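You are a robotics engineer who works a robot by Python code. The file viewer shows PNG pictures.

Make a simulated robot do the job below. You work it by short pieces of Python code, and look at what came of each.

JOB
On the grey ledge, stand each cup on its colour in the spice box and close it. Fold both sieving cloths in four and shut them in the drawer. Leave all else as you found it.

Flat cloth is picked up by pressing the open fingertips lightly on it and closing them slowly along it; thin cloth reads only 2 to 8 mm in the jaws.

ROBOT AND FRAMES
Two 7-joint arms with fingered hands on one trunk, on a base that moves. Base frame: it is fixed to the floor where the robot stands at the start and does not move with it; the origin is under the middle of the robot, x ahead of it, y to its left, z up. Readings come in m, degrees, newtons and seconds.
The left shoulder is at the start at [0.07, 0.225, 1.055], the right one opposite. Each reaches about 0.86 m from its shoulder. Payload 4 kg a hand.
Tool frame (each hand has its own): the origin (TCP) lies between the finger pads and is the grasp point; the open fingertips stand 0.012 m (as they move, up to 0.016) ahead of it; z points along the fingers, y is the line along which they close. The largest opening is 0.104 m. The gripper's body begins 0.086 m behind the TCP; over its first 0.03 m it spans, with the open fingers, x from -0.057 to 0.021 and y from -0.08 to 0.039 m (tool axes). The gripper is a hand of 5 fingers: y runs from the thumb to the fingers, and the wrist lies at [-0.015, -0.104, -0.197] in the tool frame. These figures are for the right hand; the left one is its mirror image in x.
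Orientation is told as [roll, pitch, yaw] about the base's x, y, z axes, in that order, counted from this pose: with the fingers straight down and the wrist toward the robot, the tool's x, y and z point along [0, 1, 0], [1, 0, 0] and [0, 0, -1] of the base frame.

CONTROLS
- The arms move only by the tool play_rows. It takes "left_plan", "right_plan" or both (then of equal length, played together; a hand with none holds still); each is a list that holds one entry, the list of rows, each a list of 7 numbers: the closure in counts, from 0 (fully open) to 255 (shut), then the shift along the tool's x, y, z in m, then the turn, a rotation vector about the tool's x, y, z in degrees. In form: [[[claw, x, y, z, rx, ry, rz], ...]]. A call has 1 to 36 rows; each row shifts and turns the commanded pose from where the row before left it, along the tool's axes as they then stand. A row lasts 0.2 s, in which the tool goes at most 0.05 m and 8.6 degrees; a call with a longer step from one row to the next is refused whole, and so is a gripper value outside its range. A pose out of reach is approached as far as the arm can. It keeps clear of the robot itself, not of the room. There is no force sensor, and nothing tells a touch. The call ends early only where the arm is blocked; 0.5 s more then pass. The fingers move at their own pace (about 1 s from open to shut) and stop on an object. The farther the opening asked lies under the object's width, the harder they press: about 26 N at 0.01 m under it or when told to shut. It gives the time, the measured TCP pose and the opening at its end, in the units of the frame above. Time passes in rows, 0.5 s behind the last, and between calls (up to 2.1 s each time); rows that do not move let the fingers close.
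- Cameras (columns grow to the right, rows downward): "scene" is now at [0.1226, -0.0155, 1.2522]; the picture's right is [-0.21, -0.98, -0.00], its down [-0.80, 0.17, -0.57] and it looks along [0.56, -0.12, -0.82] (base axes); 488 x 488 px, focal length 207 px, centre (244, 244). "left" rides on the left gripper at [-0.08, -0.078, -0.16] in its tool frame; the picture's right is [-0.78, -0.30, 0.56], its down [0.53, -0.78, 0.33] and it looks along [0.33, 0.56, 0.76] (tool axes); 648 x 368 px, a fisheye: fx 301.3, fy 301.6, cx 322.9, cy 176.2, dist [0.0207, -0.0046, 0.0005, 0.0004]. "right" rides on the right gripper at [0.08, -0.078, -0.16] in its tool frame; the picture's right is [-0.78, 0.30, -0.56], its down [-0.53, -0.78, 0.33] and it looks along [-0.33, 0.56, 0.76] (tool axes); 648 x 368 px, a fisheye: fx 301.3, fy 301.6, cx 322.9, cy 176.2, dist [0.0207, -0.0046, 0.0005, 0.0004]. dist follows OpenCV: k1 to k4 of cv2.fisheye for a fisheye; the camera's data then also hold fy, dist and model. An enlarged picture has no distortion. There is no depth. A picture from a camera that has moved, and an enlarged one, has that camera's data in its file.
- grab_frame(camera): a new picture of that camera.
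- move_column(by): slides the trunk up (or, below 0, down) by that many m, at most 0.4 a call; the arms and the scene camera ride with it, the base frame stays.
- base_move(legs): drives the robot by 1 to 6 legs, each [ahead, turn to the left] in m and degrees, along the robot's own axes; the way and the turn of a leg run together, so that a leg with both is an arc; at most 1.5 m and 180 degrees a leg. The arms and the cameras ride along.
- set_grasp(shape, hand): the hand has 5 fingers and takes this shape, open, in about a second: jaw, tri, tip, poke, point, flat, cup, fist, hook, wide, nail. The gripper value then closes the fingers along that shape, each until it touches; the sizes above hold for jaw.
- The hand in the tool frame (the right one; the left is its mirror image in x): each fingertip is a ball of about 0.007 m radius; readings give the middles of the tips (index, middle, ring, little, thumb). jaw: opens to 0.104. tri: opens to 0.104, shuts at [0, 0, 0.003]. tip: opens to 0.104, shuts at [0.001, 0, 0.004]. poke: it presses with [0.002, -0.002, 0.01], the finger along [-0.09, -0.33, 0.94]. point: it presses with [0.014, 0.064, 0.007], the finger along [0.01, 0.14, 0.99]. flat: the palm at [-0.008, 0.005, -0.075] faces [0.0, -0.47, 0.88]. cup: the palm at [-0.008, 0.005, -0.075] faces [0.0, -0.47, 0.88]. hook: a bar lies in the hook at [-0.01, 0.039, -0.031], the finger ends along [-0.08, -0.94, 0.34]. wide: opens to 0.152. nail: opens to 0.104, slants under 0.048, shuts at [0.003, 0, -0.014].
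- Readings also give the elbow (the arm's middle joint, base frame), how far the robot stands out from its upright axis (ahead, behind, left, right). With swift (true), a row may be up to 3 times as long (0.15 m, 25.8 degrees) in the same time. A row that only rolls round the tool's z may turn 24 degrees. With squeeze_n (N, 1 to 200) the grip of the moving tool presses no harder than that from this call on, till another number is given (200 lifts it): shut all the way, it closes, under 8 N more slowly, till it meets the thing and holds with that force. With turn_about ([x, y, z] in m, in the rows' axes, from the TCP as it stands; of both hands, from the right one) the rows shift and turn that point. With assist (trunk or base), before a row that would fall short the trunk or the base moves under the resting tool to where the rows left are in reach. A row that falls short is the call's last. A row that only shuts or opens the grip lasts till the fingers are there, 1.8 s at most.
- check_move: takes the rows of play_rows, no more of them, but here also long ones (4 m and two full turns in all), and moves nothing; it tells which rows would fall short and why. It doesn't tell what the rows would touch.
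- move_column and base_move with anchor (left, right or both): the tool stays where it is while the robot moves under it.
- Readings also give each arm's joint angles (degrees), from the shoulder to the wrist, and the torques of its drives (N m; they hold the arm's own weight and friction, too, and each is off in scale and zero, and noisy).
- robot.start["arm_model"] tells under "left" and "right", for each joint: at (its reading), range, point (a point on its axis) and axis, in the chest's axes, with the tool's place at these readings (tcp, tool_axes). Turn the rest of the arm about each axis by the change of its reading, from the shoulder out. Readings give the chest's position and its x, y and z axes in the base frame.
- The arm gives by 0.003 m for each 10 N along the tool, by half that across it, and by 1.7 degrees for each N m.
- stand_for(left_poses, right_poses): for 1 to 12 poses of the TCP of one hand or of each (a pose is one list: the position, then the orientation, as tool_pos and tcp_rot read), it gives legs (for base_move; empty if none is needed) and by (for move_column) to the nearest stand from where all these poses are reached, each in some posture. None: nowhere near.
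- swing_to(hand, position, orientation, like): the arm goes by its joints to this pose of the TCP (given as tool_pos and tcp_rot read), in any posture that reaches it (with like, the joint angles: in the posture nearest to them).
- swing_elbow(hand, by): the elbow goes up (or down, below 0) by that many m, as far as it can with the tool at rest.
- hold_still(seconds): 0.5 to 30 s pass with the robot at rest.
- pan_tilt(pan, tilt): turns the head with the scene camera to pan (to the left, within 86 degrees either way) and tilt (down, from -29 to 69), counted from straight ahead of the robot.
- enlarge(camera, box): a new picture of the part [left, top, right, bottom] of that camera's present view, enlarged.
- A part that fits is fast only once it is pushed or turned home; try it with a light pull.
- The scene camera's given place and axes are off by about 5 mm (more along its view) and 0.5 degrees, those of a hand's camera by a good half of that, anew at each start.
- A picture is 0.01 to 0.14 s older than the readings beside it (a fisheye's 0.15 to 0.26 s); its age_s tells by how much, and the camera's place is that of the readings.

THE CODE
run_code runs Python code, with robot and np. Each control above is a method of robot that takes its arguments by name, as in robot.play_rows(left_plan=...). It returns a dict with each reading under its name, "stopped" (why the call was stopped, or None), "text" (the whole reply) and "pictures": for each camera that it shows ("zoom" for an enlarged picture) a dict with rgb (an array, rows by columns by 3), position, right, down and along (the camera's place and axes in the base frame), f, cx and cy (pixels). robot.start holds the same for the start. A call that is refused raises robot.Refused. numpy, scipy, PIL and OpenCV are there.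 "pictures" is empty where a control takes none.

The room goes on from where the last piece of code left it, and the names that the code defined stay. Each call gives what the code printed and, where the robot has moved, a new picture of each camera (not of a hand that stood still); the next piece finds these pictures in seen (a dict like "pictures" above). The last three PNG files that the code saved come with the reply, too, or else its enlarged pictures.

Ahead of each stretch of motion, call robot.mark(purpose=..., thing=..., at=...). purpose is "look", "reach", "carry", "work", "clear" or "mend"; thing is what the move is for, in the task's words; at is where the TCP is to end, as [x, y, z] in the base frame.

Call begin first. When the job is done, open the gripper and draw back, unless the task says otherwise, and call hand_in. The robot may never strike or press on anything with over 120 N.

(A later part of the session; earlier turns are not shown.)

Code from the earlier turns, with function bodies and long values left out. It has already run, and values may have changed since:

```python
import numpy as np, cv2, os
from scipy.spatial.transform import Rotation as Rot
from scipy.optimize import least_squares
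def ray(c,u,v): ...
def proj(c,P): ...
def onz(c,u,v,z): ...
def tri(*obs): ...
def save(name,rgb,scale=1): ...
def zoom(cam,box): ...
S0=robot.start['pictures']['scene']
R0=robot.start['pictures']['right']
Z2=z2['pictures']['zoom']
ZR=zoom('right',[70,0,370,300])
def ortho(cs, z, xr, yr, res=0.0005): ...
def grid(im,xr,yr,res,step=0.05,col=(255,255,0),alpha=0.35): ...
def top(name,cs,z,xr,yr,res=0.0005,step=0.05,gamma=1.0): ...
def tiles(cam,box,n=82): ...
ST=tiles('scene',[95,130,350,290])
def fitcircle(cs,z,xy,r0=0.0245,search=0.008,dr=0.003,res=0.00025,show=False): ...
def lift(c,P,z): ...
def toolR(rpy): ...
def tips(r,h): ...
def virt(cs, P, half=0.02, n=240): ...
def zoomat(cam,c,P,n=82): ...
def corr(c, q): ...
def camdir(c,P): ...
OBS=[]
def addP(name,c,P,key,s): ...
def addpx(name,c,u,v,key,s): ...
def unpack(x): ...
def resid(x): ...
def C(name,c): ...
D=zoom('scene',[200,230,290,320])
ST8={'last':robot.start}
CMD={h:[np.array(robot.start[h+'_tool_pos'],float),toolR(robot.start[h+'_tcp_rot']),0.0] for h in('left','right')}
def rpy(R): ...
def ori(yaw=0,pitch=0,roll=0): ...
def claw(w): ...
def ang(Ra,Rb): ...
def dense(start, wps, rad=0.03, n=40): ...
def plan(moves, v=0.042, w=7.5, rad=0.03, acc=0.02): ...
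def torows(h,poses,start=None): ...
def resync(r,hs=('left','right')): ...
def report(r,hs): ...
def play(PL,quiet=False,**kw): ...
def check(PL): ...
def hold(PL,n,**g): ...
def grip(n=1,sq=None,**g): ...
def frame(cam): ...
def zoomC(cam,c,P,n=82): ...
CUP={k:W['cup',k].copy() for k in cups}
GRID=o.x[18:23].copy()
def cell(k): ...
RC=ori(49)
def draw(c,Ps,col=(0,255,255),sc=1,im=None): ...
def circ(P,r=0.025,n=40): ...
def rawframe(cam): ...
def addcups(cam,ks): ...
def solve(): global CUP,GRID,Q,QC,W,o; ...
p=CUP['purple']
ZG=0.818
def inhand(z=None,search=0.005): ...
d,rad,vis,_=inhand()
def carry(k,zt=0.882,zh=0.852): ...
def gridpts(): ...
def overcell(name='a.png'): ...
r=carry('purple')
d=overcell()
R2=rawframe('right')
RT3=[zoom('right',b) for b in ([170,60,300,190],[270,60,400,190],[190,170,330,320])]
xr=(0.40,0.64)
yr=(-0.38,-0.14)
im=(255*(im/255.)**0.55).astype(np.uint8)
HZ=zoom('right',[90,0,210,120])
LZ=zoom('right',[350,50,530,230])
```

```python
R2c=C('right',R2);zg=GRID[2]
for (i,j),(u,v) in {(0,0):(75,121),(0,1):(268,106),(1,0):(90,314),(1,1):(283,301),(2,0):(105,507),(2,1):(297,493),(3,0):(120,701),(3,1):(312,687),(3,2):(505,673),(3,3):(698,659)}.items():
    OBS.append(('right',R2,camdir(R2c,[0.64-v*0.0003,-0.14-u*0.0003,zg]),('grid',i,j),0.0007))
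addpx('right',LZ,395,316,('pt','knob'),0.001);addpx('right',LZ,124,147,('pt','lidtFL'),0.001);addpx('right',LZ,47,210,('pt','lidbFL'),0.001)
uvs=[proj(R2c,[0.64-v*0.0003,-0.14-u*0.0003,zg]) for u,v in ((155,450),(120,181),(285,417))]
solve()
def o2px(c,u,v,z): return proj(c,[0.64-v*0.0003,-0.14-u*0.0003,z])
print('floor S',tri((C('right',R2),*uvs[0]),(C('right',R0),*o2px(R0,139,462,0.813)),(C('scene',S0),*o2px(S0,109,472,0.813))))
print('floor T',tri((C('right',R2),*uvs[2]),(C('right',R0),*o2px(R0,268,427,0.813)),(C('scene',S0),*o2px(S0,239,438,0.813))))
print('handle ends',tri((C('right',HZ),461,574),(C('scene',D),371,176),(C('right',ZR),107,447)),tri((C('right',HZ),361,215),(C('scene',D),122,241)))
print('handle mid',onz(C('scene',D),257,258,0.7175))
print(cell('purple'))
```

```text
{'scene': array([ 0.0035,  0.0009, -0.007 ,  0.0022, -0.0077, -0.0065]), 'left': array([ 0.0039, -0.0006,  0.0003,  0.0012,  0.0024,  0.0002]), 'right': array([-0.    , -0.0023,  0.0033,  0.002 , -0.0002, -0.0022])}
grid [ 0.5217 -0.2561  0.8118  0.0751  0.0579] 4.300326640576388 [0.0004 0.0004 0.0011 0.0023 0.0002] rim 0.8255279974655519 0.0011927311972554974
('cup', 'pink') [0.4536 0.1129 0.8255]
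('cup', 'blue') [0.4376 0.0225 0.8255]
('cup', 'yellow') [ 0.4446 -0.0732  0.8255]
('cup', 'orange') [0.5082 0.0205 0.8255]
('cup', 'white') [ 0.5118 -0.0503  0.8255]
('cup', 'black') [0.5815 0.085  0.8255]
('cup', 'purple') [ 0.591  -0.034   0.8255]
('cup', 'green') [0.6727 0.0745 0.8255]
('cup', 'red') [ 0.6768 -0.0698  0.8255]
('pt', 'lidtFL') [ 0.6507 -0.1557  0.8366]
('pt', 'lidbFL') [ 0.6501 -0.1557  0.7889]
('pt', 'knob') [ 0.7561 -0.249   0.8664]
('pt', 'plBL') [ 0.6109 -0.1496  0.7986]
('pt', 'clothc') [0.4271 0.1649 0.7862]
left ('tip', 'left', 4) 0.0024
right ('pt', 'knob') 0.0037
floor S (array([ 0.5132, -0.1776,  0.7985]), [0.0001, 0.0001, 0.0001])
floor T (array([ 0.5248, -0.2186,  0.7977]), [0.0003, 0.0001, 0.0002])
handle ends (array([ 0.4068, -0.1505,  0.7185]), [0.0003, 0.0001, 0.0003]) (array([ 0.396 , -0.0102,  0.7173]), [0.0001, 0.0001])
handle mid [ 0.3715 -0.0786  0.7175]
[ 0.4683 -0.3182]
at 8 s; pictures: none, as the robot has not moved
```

```python
def setdown(k,d,zr=0.830):
    c=cell(k)-d[:2]
    play(plan({'right':[([c[0],c[1],0.846],None,None,0.012),([c[0],c[1],zr],None,None,0.009)]},rad=0.003))
    robot.mark(purpose='clear',thing=k+' cup',at=[float(c[0]),float(c[1]),0.87])
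    grip(right=claw(0.062))
def fetch(k,R=None,zt=0.872,w=0.066):
    R=RC if R is None else R
    q=CMD['right'][0];p=CUP[k]
    robot.mark(purpose='reach',thing=k+' cup',at=[float(p[0]),float(p[1]),ZG])
    play(plan({'right':[([q[0],q[1],zt],),([p[0],p[1],zt],R,claw(w)),([p[0],p[1],0.84],),([p[0],p[1],ZG],None,None,0.018)]},rad=0.02))
setdown('purple',d)
fetch('pink')
d,rad,vis,_=inhand();print('cup - tcp',d,rad)
Zs=zoom('scene',[245,170,345,270]);save('a.png',Zs['rgb'])
```

```text
right pos [ 0.4688 -0.3191  0.8302] rot [0.0, 0.2, 49.0] err mm [ 0.1 -0.1  0.2] w 0.0413 t 9.4
  right pos [ 0.4689 -0.3191  0.8302] rot [0.0, 0.3, 49.0] err mm [ 0.2 -0.1  0.2] w 0.062 t 10.9
  right pos [0.4535 0.1134 0.8176] rot [0.0, 0.2, 49.1] err mm [-0.1  0.5 -0.4] w 0.066 t 14.4
cup - tcp [0.0031 0.0012 0.0065] 0.024272920742748637
at 14 s; pictures: scene, right, a.png
```

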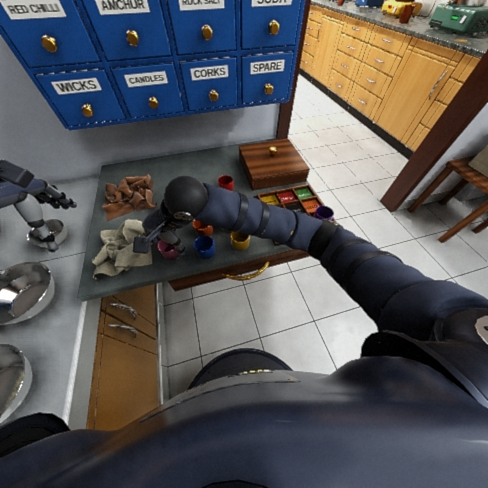

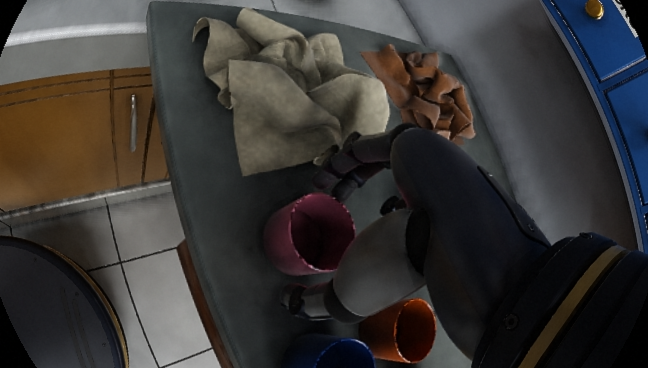

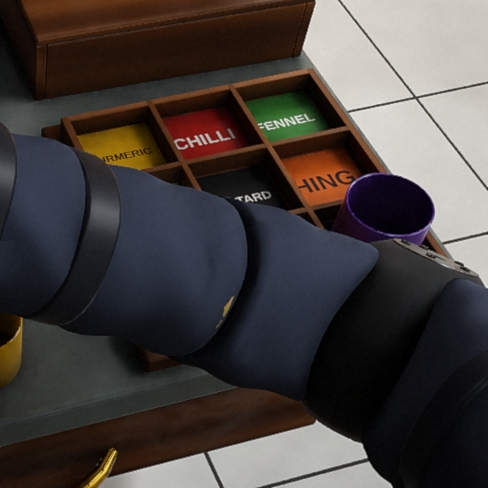

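```python
print(CMD['right'][0],ST8['last']['right_grip_width'],ST8['last']['clock'])
def inhand(z=0.0075,search=0.005):
    c=rawframe('right');r=ST8['last'];T=np.array(r['right_tool_pos']);P=T+[0,0,z]
    zz=zoomat('right',c,P,130);c2,z2=C('right',c),C('right',zz)
    X,rad,vis=fitcircle([c2,z2],P[2],P[:2],r0=0.0240,search=search,dr=0.001)
    return X-T,rad,vis,[c2,z2]
r=grip(right=claw(0.030),sq=10)
r=carry('pink',zh=0.853);d=overcell()
```

```text
[0.4536 0.1129 0.818 ] 0.066 14.4
  right pos [0.4537 0.1132 0.8177] rot [0.0, 0.2, 49.0] err mm [ 0.1  0.3 -0.3] w 0.0413 t 15.7
  right pos [ 0.4646 -0.2604  0.8531] rot [0.0, 0.1, 49.1] err mm [0.7 0.1 0.1] w 0.0413 t 18.7
cup - tcp [-0.0001 -0.0013  0.0075] 0.0239
at 19 s; pictures: scene, right, a.png
```

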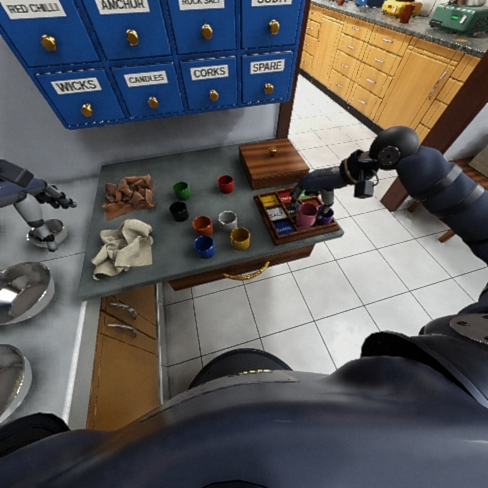

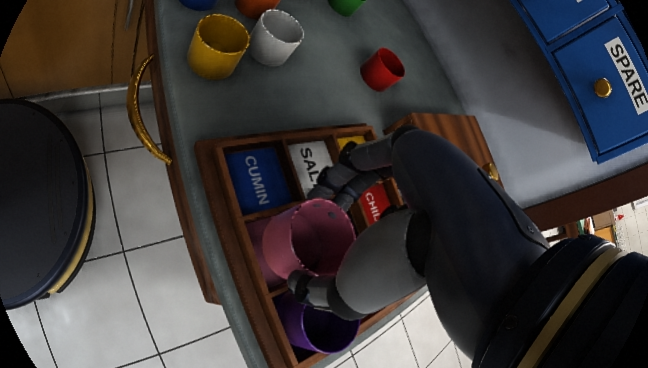

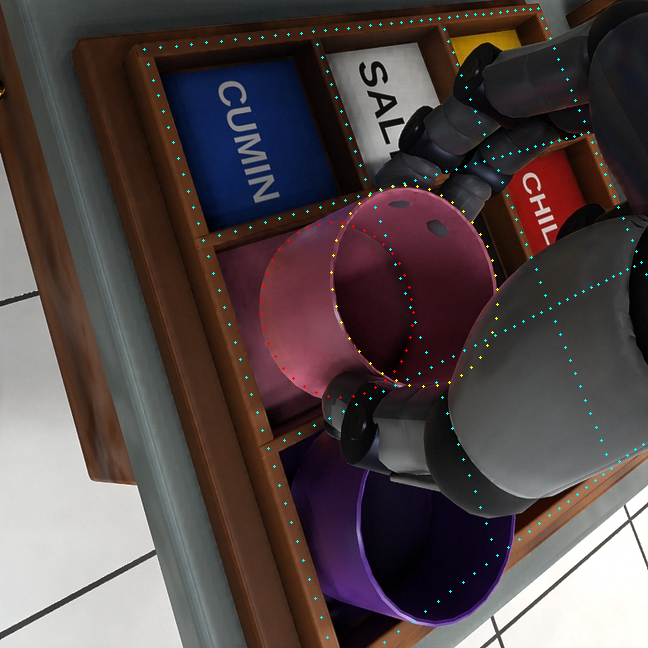

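```python
def put(k,zt=0.884,zr=0.830):
    r=grip(right=claw(0.030),sq=10)
    assert 0.038<r['right_grip_width']<0.048
    d,rad,vis,_=inhand();print(k,'cup - tcp',d,round(rad,4))
    assert np.hypot(d[0],d[1])<0.003
    p=CMD['right'][0];c=cell(k)-d[:2]
    robot.mark(purpose='carry',thing=k+' cup',at=[float(c[0]),float(c[1]),zr])
    PL=plan({'right':[([p[0],p[1],zt],),([c[0],c[1],zt],),([c[0],c[1],0.855],None,None,0.016),([c[0],c[1],zr],None,None,0.008)]},rad=0.016)
    play(PL)
    robot.mark(purpose='clear',thing=k+' cup',at=[float(c[0]),float(c[1]),0.87])
    grip(right=claw(0.062))
    T=CMD['right'][0];c=rawframe('right');z=C('right',zoomat('right',c,T-[0,0,0.01],220))
    im=draw(z,gridpts());im=draw(z,circ(np.r_[cell(k),0.8375],0.0245),(255,255,0),im=im);save('put_'+k+'.png',im)
setdown('pink',d)
fetch('orange');put('orange')
```

```text
right pos [ 0.4642 -0.259   0.83  ] rot [0.0, 0.1, 49.0] err mm [0.2 0.2 0. ] w 0.0413 t 19.7
  right pos [ 0.4641 -0.2589  0.8303] rot [0.0, 0.1, 49.0] err mm [0.1 0.3 0.3] w 0.0614 t 21.2
  right pos [0.5083 0.0212 0.8181] rot [0.0, 0.2, 49.0] err mm [0.1 0.7 0.1] w 0.0657 t 23.9
  right pos [0.5084 0.0214 0.8178] rot [0.0, 0.2, 49.0] err mm [ 0.2  0.9 -0.2] w 0.0406 t 25.2
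orange cup - tcp [0.0003 0.0006 0.0075] 0.0245
  right pos [ 0.5261 -0.3142  0.8297] rot [0.0, 0.2, 49.0] err mm [ 0.4  0.3 -0.3] w 0.0413 t 28.9
  right pos [ 0.5262 -0.314   0.8303] rot [0.0, 0.1, 49.0] err mm [0.5 0.5 0.3] w 0.0604 t 30.4
at 30 s; pictures: scene, right, put_orange.png
```

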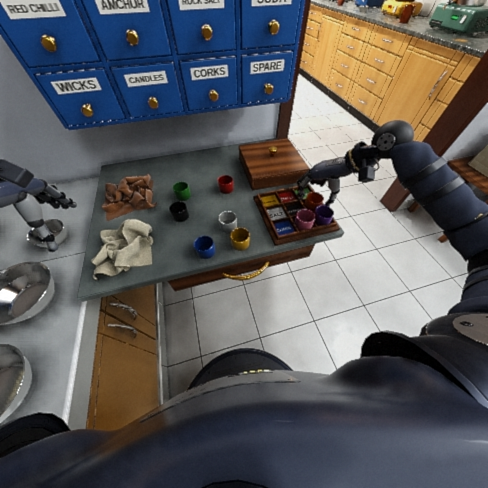

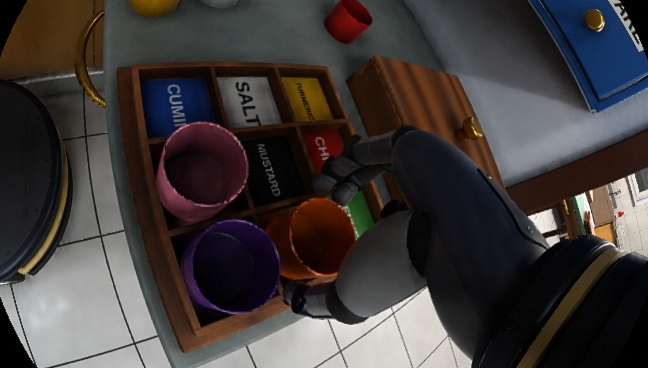

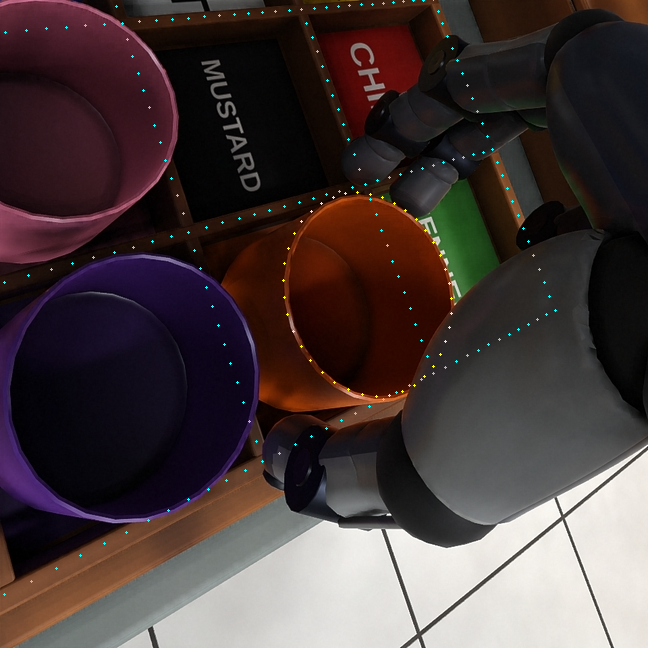

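```python
fetch('blue');put('blue')
fetch('black');put('black')
```

```text
right pos [0.4376 0.0234 0.8175] rot [0.0, 0.2, 49.1] err mm [ 0.   0.9 -0.5] w 0.0647 t 33.5
  right pos [0.4378 0.0232 0.8177] rot [0.0, 0.1, 49.0] err mm [ 0.2  0.7 -0.3] w 0.0416 t 34.8
blue cup - tcp [0.0003 0.001  0.0075] 0.024
  right pos [ 0.4593 -0.2034  0.8298] rot [0.0, 0.1, 49.1] err mm [ 0.1  0.3 -0.2] w 0.0409 t 37.8
  right pos [ 0.4593 -0.2033  0.8297] rot [0.0, 0.1, 49.0] err mm [ 0.1  0.4 -0.3] w 0.0627 t 39.3
  right pos [0.581  0.0854 0.8174] rot [0.0, 0.2, 49.1] err mm [-0.5  0.4 -0.6] w 0.0653 t 42.1
  right pos [0.581  0.0855 0.8173] rot [0.0, 0.2, 49.0] err mm [-0.5  0.5 -0.7] w 0.0422 t 43.4
black cup - tcp [ 0.0008 -0.0017  0.0075] 0.0247
  right pos [ 0.5207 -0.2541  0.8298] rot [0.0, 0.1, 49.0] err mm [-0.2  0.3 -0.2] w 0.0409 t 47.1
  right pos [ 0.5204 -0.254   0.8297] rot [0.0, 0.1, 49.0] err mm [-0.5  0.4 -0.3] w 0.0627 t 48.6
at 49 s; pictures: scene, right, put_blue.png, put_black.png
```

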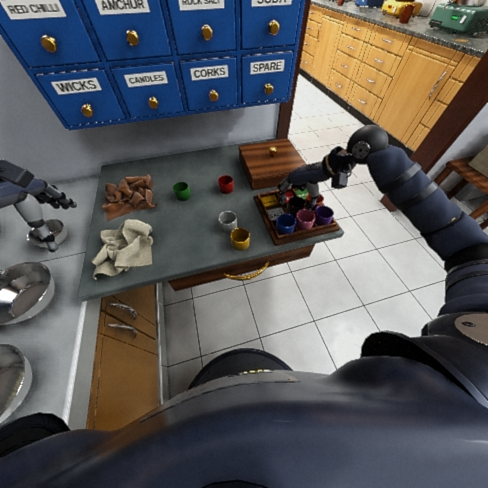

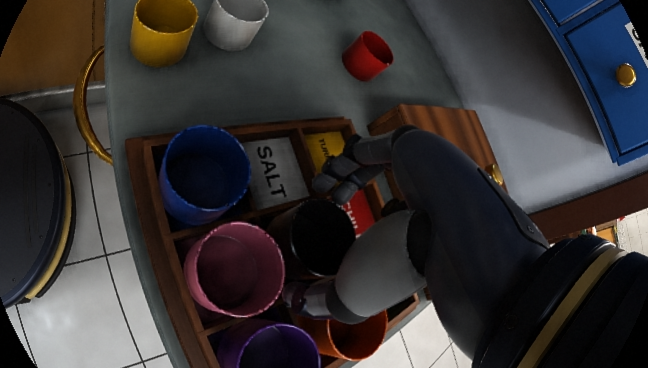

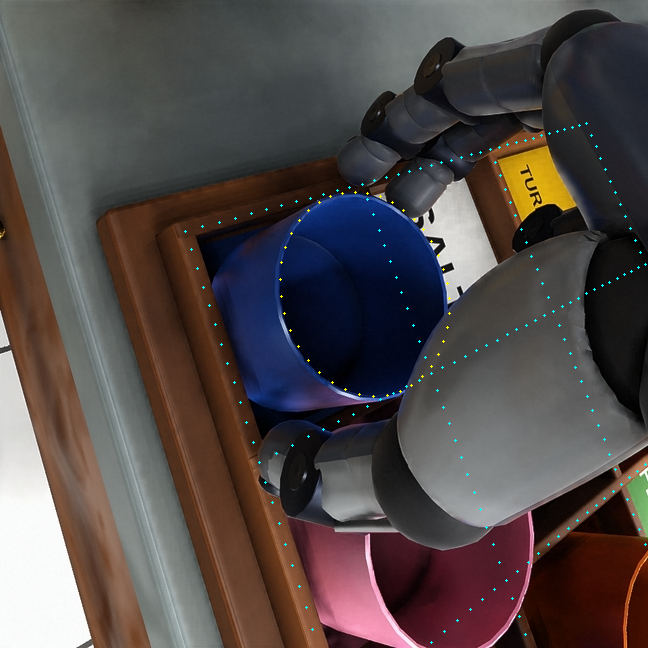

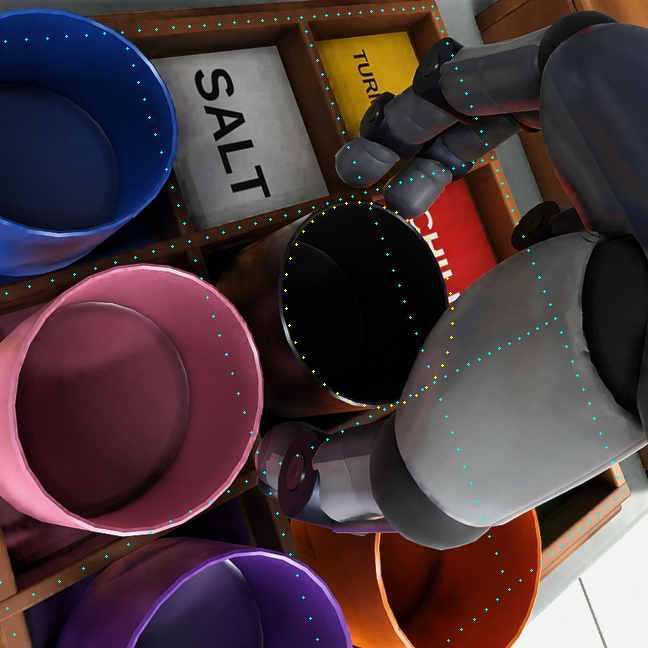

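```python
def fetch_far(k):
    q=CMD['right'][0];p=CUP[k]
    robot.mark(purpose='reach',thing=k+' cup',at=[float(p[0]),float(p[1]),ZG])
    mid=0.35*q[:2]+0.65*p[:2]
    play(plan({'right':[([q[0],q[1],0.87],),([mid[0],mid[1],0.868],RC,claw(0.066)),([p[0],p[1],0.853],),([p[0],p[1],ZG],None,None,0.018)]},rad=0.014))
def put_far(k,zt=0.884,zr=0.830):
    r=grip(right=claw(0.030),sq=10)
    assert 0.038<r['right_grip_width']<0.048
    d,rad,vis,_=inhand();print(k,'cup - tcp',d,round(rad,4))
    assert np.hypot(d[0],d[1])<0.003
    p=CMD['right'][0];c=cell(k)-d[:2]
    robot.mark(purpose='carry',thing=k+' cup',at=[float(c[0]),float(c[1]),zr])
    play(plan({'right':[([p[0],p[1],0.84],),([p[0]-0.05,p[1]-0.025,zt],),([c[0],c[1],zt],),([c[0],c[1],0.855],None,None,0.016),([c[0],c[1],zr],None,None,0.008)]},rad=0.016))
    robot.mark(purpose='clear',thing=k+' cup',at=[float(c[0]),float(c[1]),0.87])
    grip(right=claw(0.062))
    T=CMD['right'][0];c=rawframe('right');z=C('right',zoomat('right',c,T-[0,0,0.01],220))
    im=draw(z,gridpts());im=draw(z,circ(np.r_[cell(k),0.8375],0.0245),(255,255,0),im=im);save('put_'+k+'.png',im)
fetch_far('green');put_far('green')
fetch('white');put('white')
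```

```text
right pos [0.6725 0.0752 0.8172] rot [0.0, 0.2, 49.0] err mm [-0.2  0.7 -0.8] w 0.065 t 51.6
  right pos [0.6725 0.0753 0.8175] rot [0.0, 0.2, 49.0] err mm [-0.2  0.8 -0.5] w 0.0419 t 52.9
green cup - tcp [ 0.0022 -0.0003  0.0075] 0.024
  right pos [ 0.5819 -0.309   0.8297] rot [0.0, 0.2, 49.0] err mm [ 0.3  0.3 -0.3] w 0.0409 t 56.8
  right pos [ 0.5821 -0.3087  0.8299] rot [0.0, 0.1, 49.0] err mm [ 0.5  0.6 -0.1] w 0.0614 t 58.3
  right pos [ 0.5114 -0.0499  0.8175] rot [0.0, 0.1, 49.0] err mm [-0.4  0.4 -0.5] w 0.0647 t 61.0
  right pos [ 0.5114 -0.05    0.8177] rot [0.0, 0.1, 49.0] err mm [-0.4  0.3 -0.3] w 0.0419 t 62.3
white cup - tcp [ 0.0029 -0.0003  0.0075] 0.0244
  right pos [ 0.5146 -0.1975  0.8298] rot [0.0, 0.1, 49.0] err mm [ 0.2  0.5 -0.2] w 0.0413 t 65.0
  right pos [ 0.5146 -0.1975  0.8297] rot [0.0, 0.1, 49.0] err mm [ 0.2  0.5 -0.3] w 0.0611 t 66.5
at 67 s; pictures: scene, right, put_green.png, put_white.png
```

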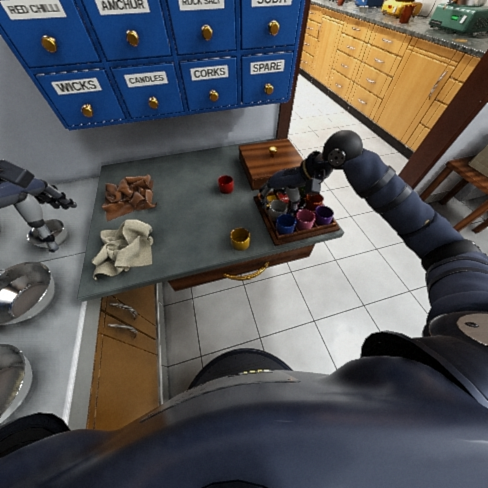

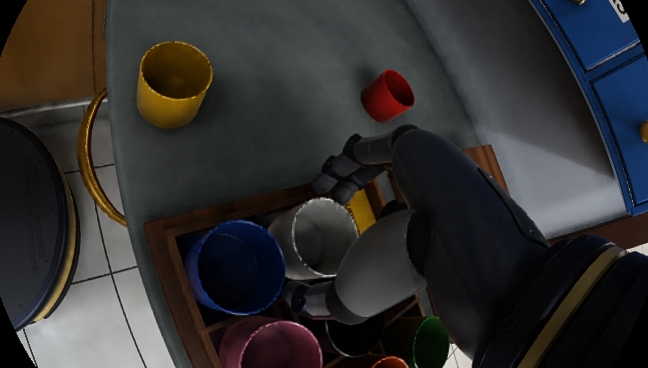

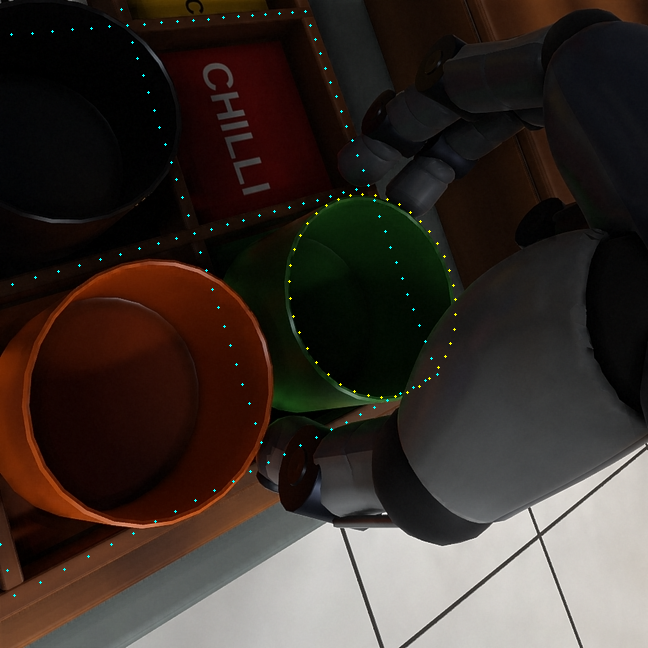

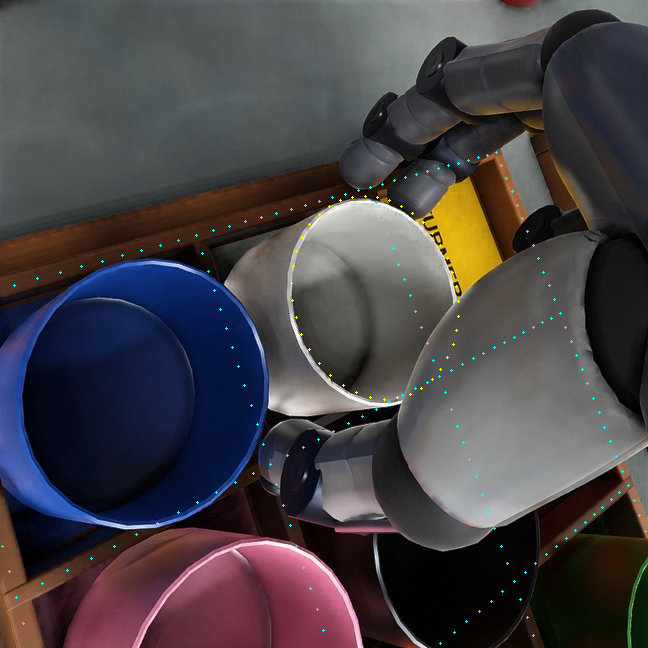

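```python
_inhand=inhand
def inhand(*a,**k):
    d,rad,vis,cs=_inhand(*a,**k);print(' measured',d);d=d.copy();d[:2]*=0.5;return d,rad,vis,cs
fetch_far('red');put_far('red')
fetch('yellow');put('yellow')
```

```text
right pos [ 0.6772 -0.0692  0.8177] rot [0.0, 0.2, 49.0] err mm [ 0.4  0.6 -0.3] w 0.065 t 68.8
  right pos [ 0.677  -0.0688  0.8175] rot [0.0, 0.1, 49.0] err mm [ 0.2  1.  -0.5] w 0.0419 t 70.1
 measured [0.0004 0.0003 0.0075]
red cup - tcp [0.0002 0.0002 0.0075] 0.0236
  right pos [ 0.58   -0.2511  0.8295] rot [0.0, 0.1, 49.1] err mm [ 0.8  0.8 -0.5] w 0.0419 t 72.9
  right pos [ 0.5801 -0.2509  0.8299] rot [0.0, 0.1, 49.0] err mm [ 0.9  1.  -0.1] w 0.0604 t 74.4
  right pos [ 0.4446 -0.0724  0.8174] rot [0.0, 0.2, 49.0] err mm [-0.   0.8 -0.6] w 0.064 t 76.8
  right pos [ 0.4448 -0.0723  0.818 ] rot [0.0, 0.1, 49.0] err mm [0.2 0.9 0. ] w 0.0406 t 78.1
 measured [0.0016 0.0002 0.0075]
yellow cup - tcp [0.0008 0.0001 0.0075] 0.0239
  right pos [ 0.5743 -0.1934  0.8303] rot [0.0, 0.1, 49.0] err mm [-0.   0.7  0.3] w 0.0403 t 81.0
  right pos [ 0.5744 -0.1934  0.8301] rot [0.0, 0.1, 49.0] err mm [0.1 0.7 0.1] w 0.063 t 82.5
at 83 s; pictures: scene, right, put_red.png, put_yellow.png
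```

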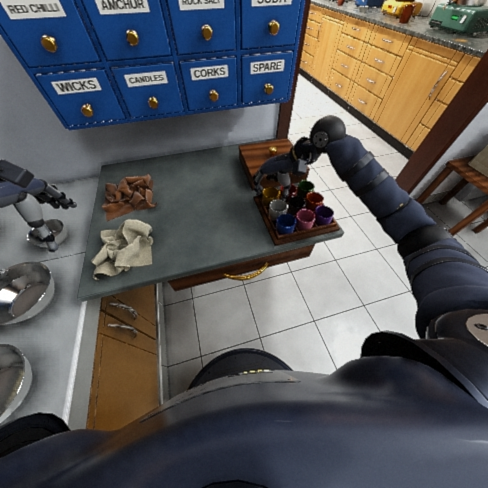

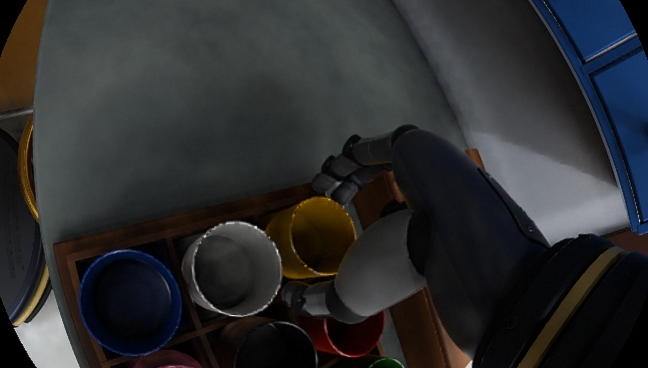

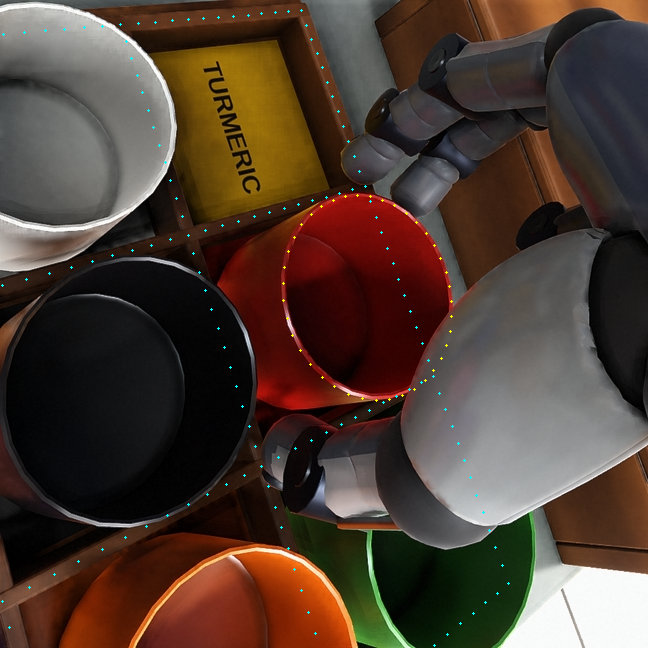

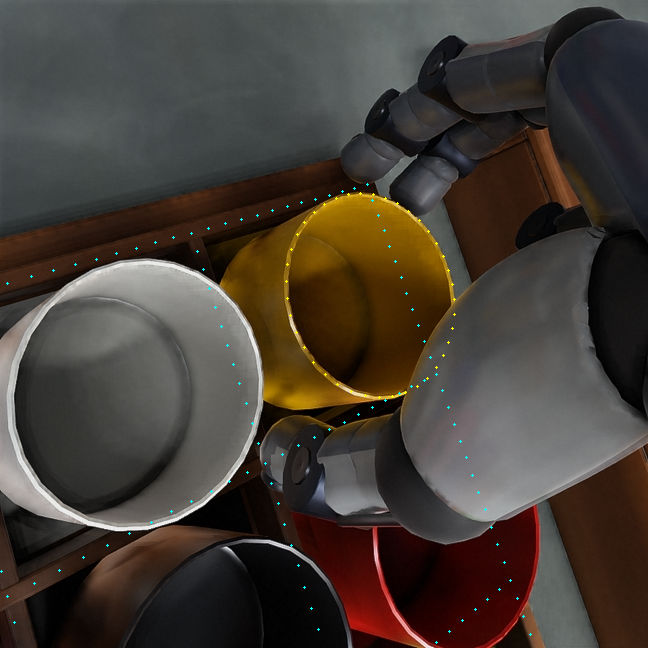

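```python
Sx=rawframe('scene')
K=zoom('scene',[232,112,314,194]);CB=zoom('scene',[210,30,310,130])
P0=np.array([0.754,-0.25,0.855])
v1=virt([C('scene',K)],P0,0.035,400);v2=virt([C('right',LZ)],P0,0.035,400);v3=virt([C('right',ZR)],P0,0.035,400)
save('a.png',(255*(np.hstack([v1['rgb'],v2['rgb'],v3['rgb']])/255.)**0.7))
save('b.png',CB['rgb']);save('c.png',R2['rgb'],2)
```

```text
at 83 s; pictures: a.png, b.png, c.png
```

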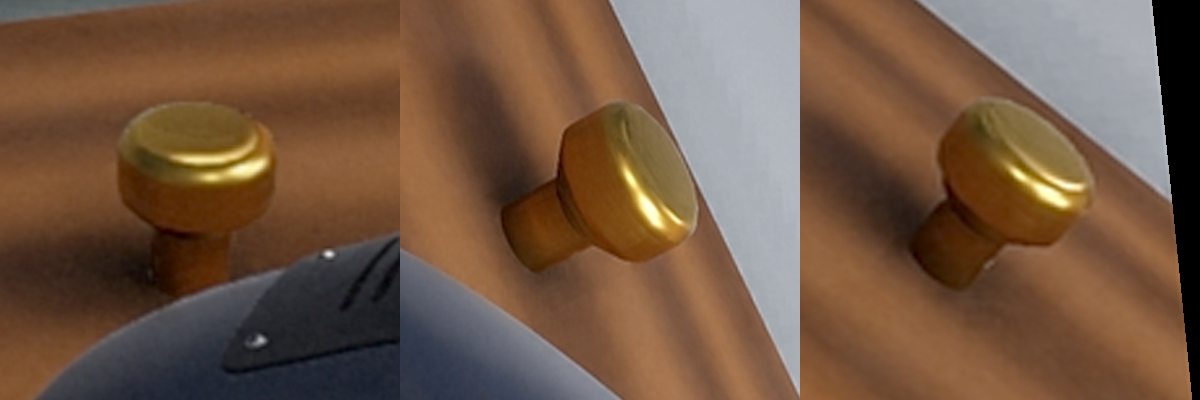

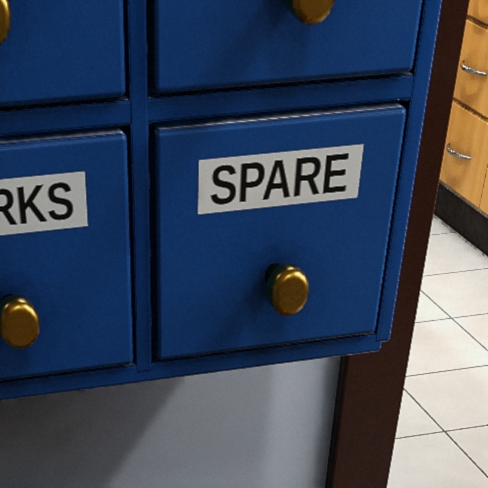

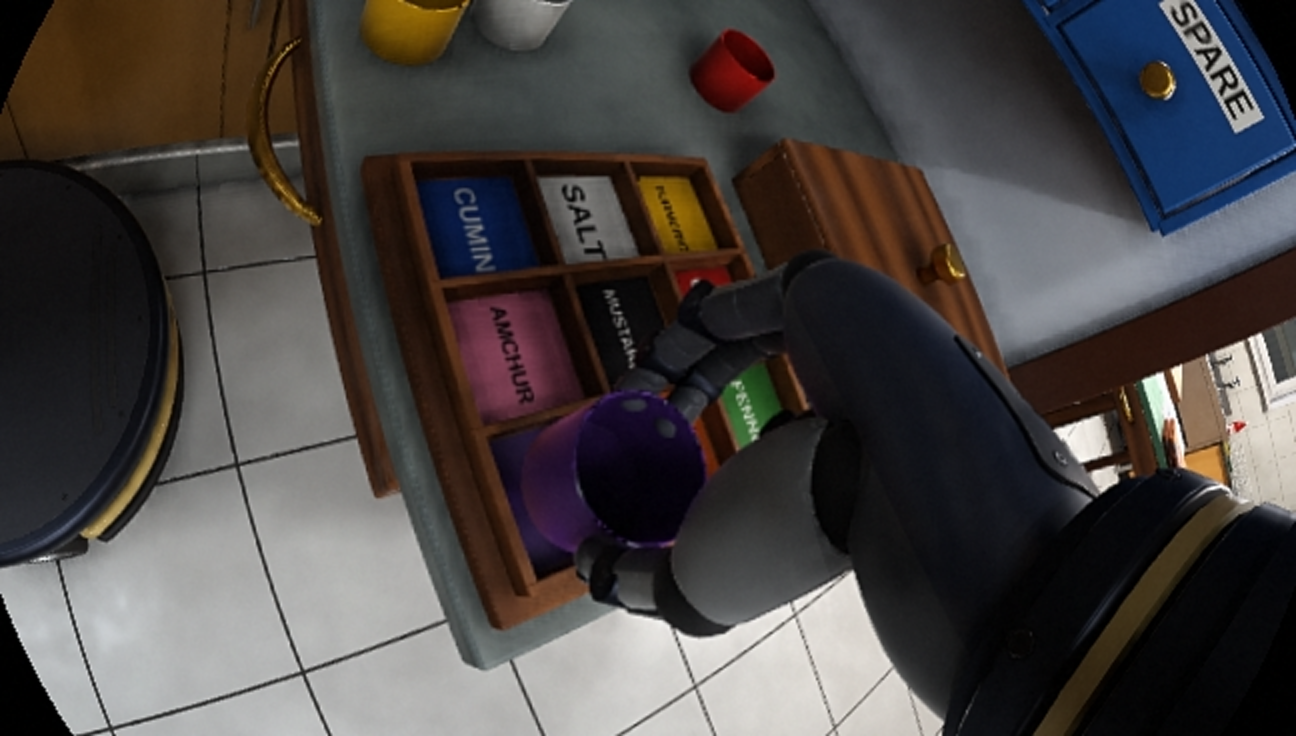

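```python
R2c=C('right',R2);CBc=C('scene',CB);Z2c=C('scene',Z2);LZc=C('right',LZ);ZRc=C('right',ZR)
print('cab R corner',tri((CBc,380,350),(R2c,581.5,117)))
print('spare knob',tri((CBc,291,290),(R2c,578.5,39.5)))
print('knob top',tri((v1,195,130),(v2,256,163),(v3,232,145)))
print('neck foot',tri((v2,122,237),(v3,140,260)))
print('lid BL',tri((Z2c,53,58),(LZc,345,177)),'FL',tri((Z2c,104,180),(LZc,124,147)))
xr=(0.62,0.88);yr=(-0.38,-0.12)
a=top(None,[C('scene',S0)]+[C('scene',t) for t in ST],0.837,xr,yr,0.0004,0.02,0.7)
b=top(None,[C('right',R0),ZRc],0.837,xr,yr,0.0004,0.02,0.7)
save('a.png',np.hstack([a,b]))
```

```text
cab R corner (array([ 0.7754, -0.2874,  0.9996]), [0.0036, 0.0036])
spare knob (array([ 0.7396, -0.2141,  1.0435]), [0.0004, 0.0004])
knob top (array([ 0.7564, -0.2486,  0.8667]), [0.0011, 0.0003, 0.0009])
neck foot (array([ 0.757 , -0.2487,  0.8373]), [0.0, 0.0])
lid BL (array([ 0.8473, -0.1483,  0.8388]), [0.0003, 0.0003]) FL (array([ 0.6527, -0.1551,  0.8362]), [0.0011, 0.0011])
at 83 s; pictures: a.png
```

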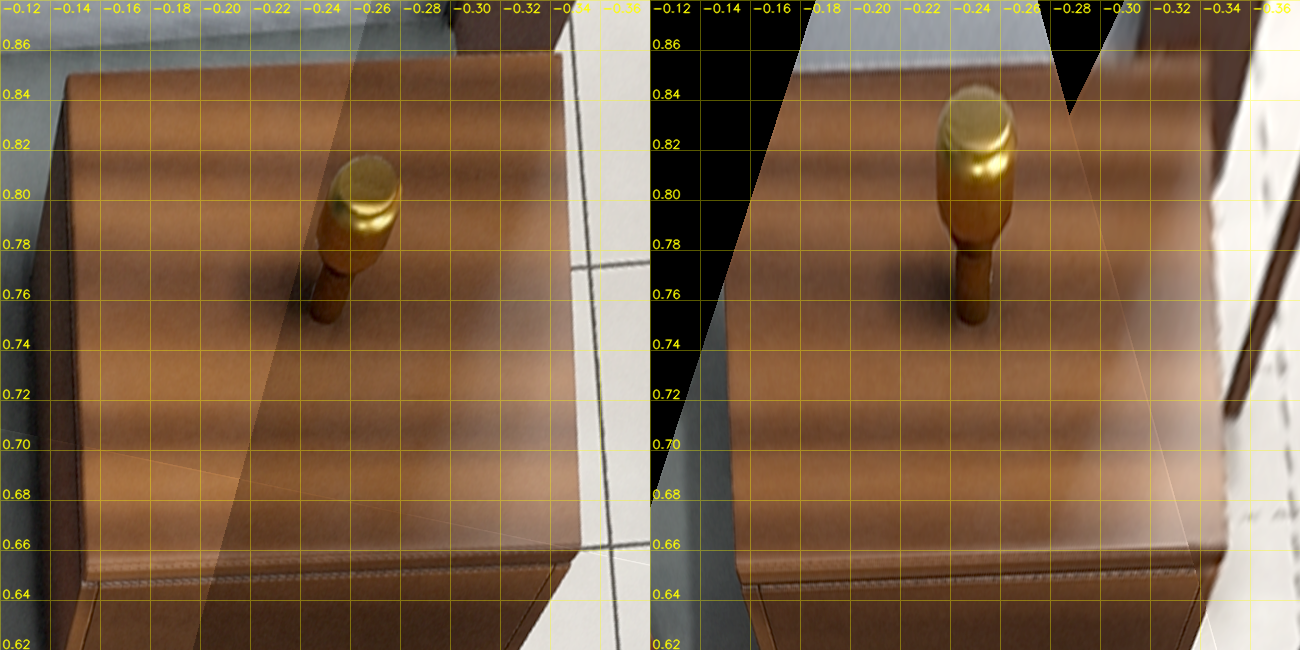

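```python
KN=np.array([0.7562,-0.249,0.8605]);RL=ori(2.3,-9)
q=CMD['right'][0]
robot.mark(purpose='reach',thing='spice box lid',at=KN.tolist())
PL=plan({'right':[([q[0],q[1],0.875],),([0.70,-0.24,0.89],RL,claw(0.06)),([0.752,-0.249,0.886],),(KN,None,None,0.012)]},rad=0.014)
check(PL);r=play(PL)
c=rawframe('right');z=C('right',zoomat('right',c,KN,160));im=draw(z,circ([0.7562,-0.249,0.865],0.014));save('a.png',im)
```

```text
12 rows: every row is in reach
right fingertips at the last pose, as now bent (base frame): [[0.795, -0.237, 0.863], [0.795, -0.255, 0.863], [0.742, -0.274, 0.917], [0.741, -0.286, 0.922], [0.719, -0.25, 0.852]]
  right pos [ 0.7567 -0.2482  0.8603] rot [-0.1, -9.0, 2.5] err mm [ 0.5  0.8 -0.2] w 0.062 t 85.4
at 85 s; pictures: scene, right, a.png
```

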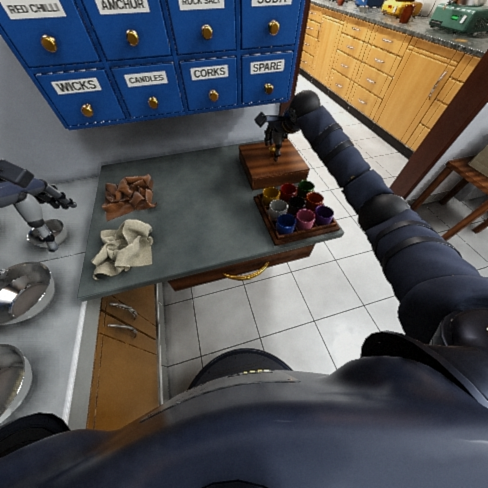

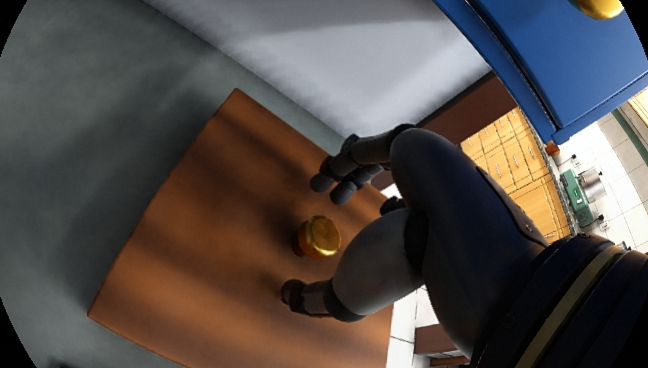

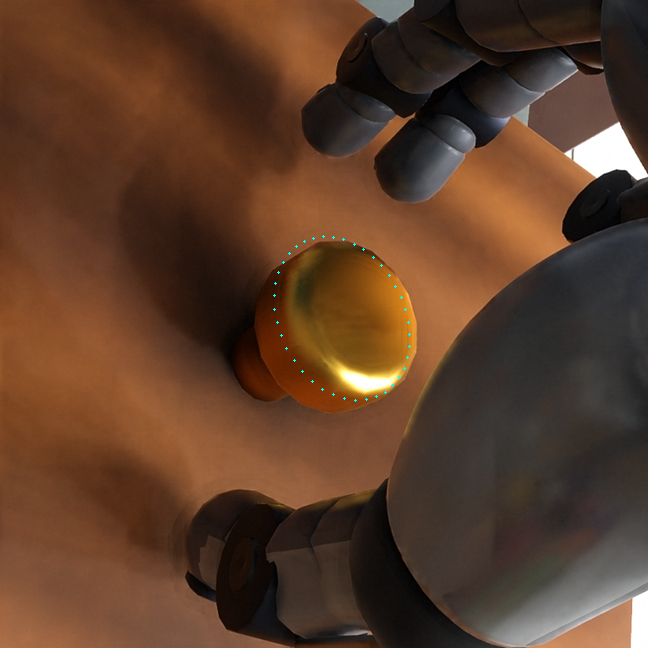

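```python
r=grip(right=255,sq=22);print(r['right_fingertips'])
G0=frame('right');T0=np.array(r['right_tool_pos'])
assert 0.012<r['right_grip_width']<0.032
robot.mark(purpose='carry',thing='spice box lid',at=[float(GRID[0]),float(GRID[1]),0.8725])
RL2=Rot.from_euler('z',2.0,degrees=True).as_matrix()@RL
r=play(plan({'right':[(KN+[0,0,0.015],None,None,0.015),(KN+[-0.025,0,0.04],None,None,0.02),(KN+[-0.032,0,0.064],RL2,None,0.02)]},rad=0.012))
G1=frame('right');S2=frame('scene')
z=zoom('scene',[225,115,335,245]);save('a.png',z['rgb'],1.5)
save('b.png',np.vstack([G0['rgb'],G1['rgb']]),1.5)
```

```text
right pos [ 0.7574 -0.2485  0.8603] rot [-0.1, -9.2, 2.4] err mm [ 1.2  0.5 -0.2] w 0.0145 t 88.5
[[0.01, 0.0104, 0.0041], [-0.0091, 0.0147, 0.0039], [-0.0247, -0.006, -0.0639], [-0.0362, -0.0075, -0.0694], [0.0005, -0.0187, 0.0033]]
  right pos [ 0.7245 -0.2486  0.9255] rot [0.1, -8.9, 4.2] err mm [0.3 0.4 1. ] w 0.0149 t 90.0
at 90 s; pictures: scene, right, a.png, b.png
```

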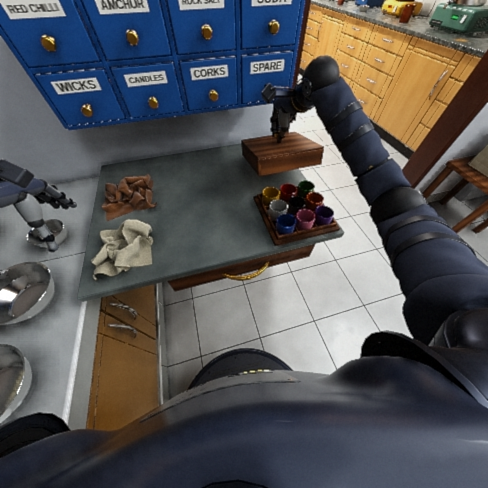

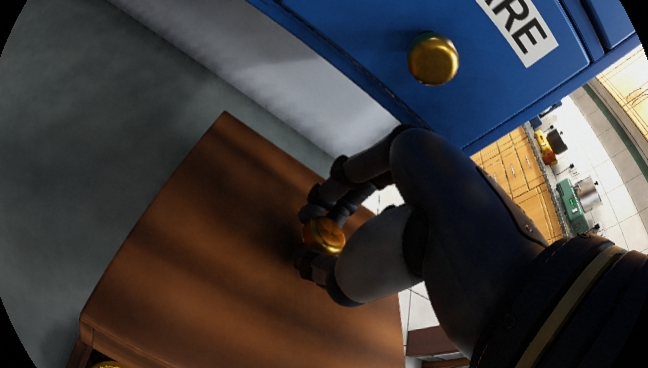

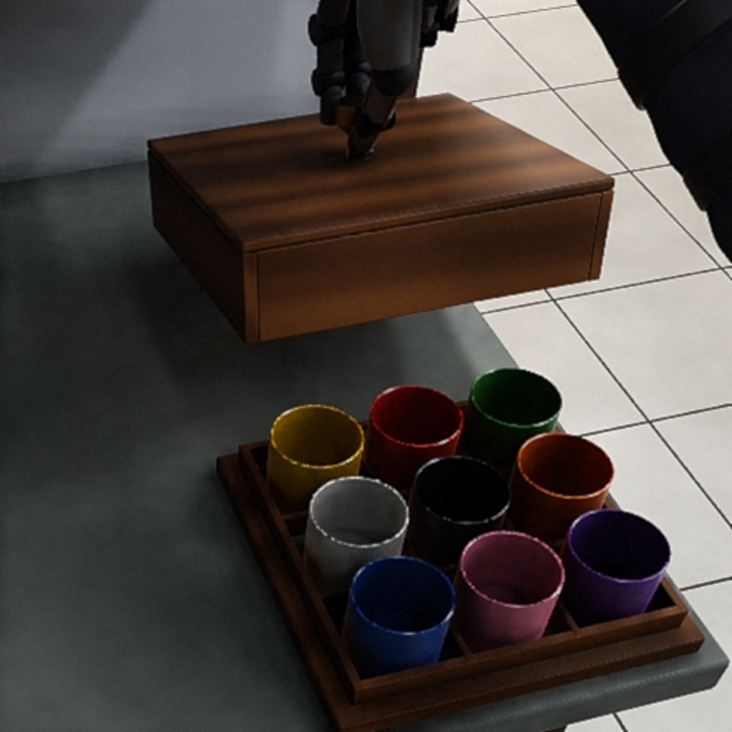

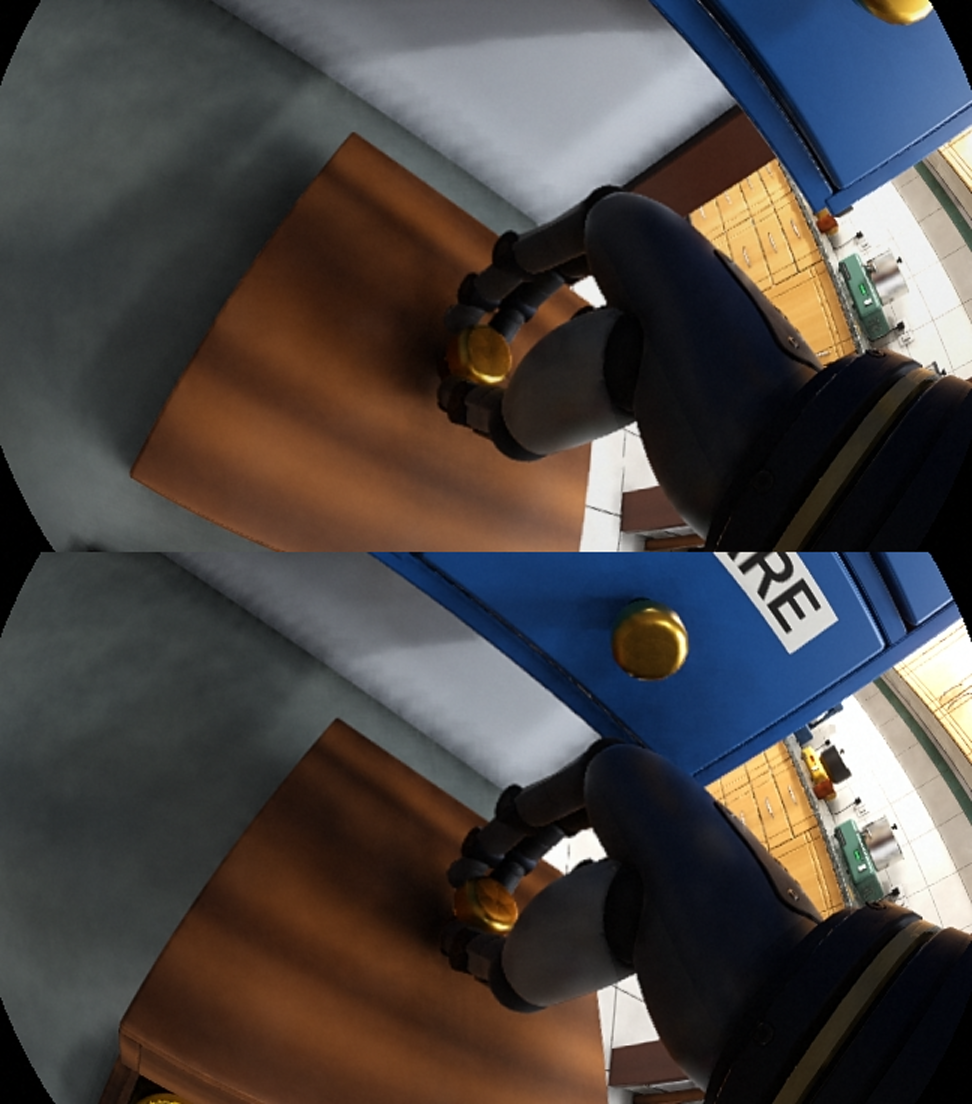

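```python
LH=0.09875;LHT=0.050
LC={'tFL':(-LH,LH,0),'tFR':(-LH,-LH,0),'tBL':(LH,LH,0),'tBR':(LH,-LH,0),'bFL':(-LH,LH,-LHT),'bFR':(-LH,-LH,-LHT),'bBL':(LH,LH,-LHT),'knob':(0,0,0.0297)}
def fitlid(obs,x0):
    def f(x):
        R=Rot.from_euler('xyz',x[3:],degrees=True).as_matrix();r=[]
        for k,c,u,v in obs:
            P=x[:3]+R@np.array(LC[k]);p,d=ray(c,u,v);e=(P-p)-d*(d@(P-p));r+=list(e*1000)
        return np.array(r)
    s=least_squares(f,x0,x_scale=[.001]*3+[.3]*3);print('lid',s.x,'res',np.round(np.linalg.norm(s.fun.reshape(-1,3),axis=1),1));return s.x
def lidedges(x):
    R=Rot.from_euler('xyz',x[3:],degrees=True).as_matrix();P=[]
    cs=np.array([(-LH,LH),(-LH,-LH),(LH,-LH),(LH,LH),(-LH,LH)])
    for a,b in zip(cs[:-1],cs[1:]):
        for s in np.linspace(0,1,25):
            for zz in (0,-LHT): P.append(np.r_[a+(b-a)*s,zz])
    return x[:3]+np.array(P)@R.T
zc=C('scene',z)
ob=[(k,zc,u/1.5,v/1.5) for k,(u,v) in dict(tFL=(243,246),tFR=(613,178),tBL=(148,141),tBR=(450,94),bFL=(247,343),bFR=(601,278)).items()]+[('tBL',G1,225,112),('tFL',G1,80,316)]
XL=fitlid(ob,np.array([0.72,-0.25,0.90,0,10,4]))
print(ST8['last']['right_tool_pos'])
save('a.png',draw(G1,lidedges(XL),sc=2));save('b.png',draw(zc,lidedges(XL),sc=2))
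```

```text
lid [ 0.7182 -0.253   0.9046 -1.0763 14.3164  2.9661] res [0.7 1.1 0.4 0.7 0.2 1.2 0.7 0.1]
[0.7245, -0.2486, 0.9255]
at 90 s; pictures: a.png, b.png
```

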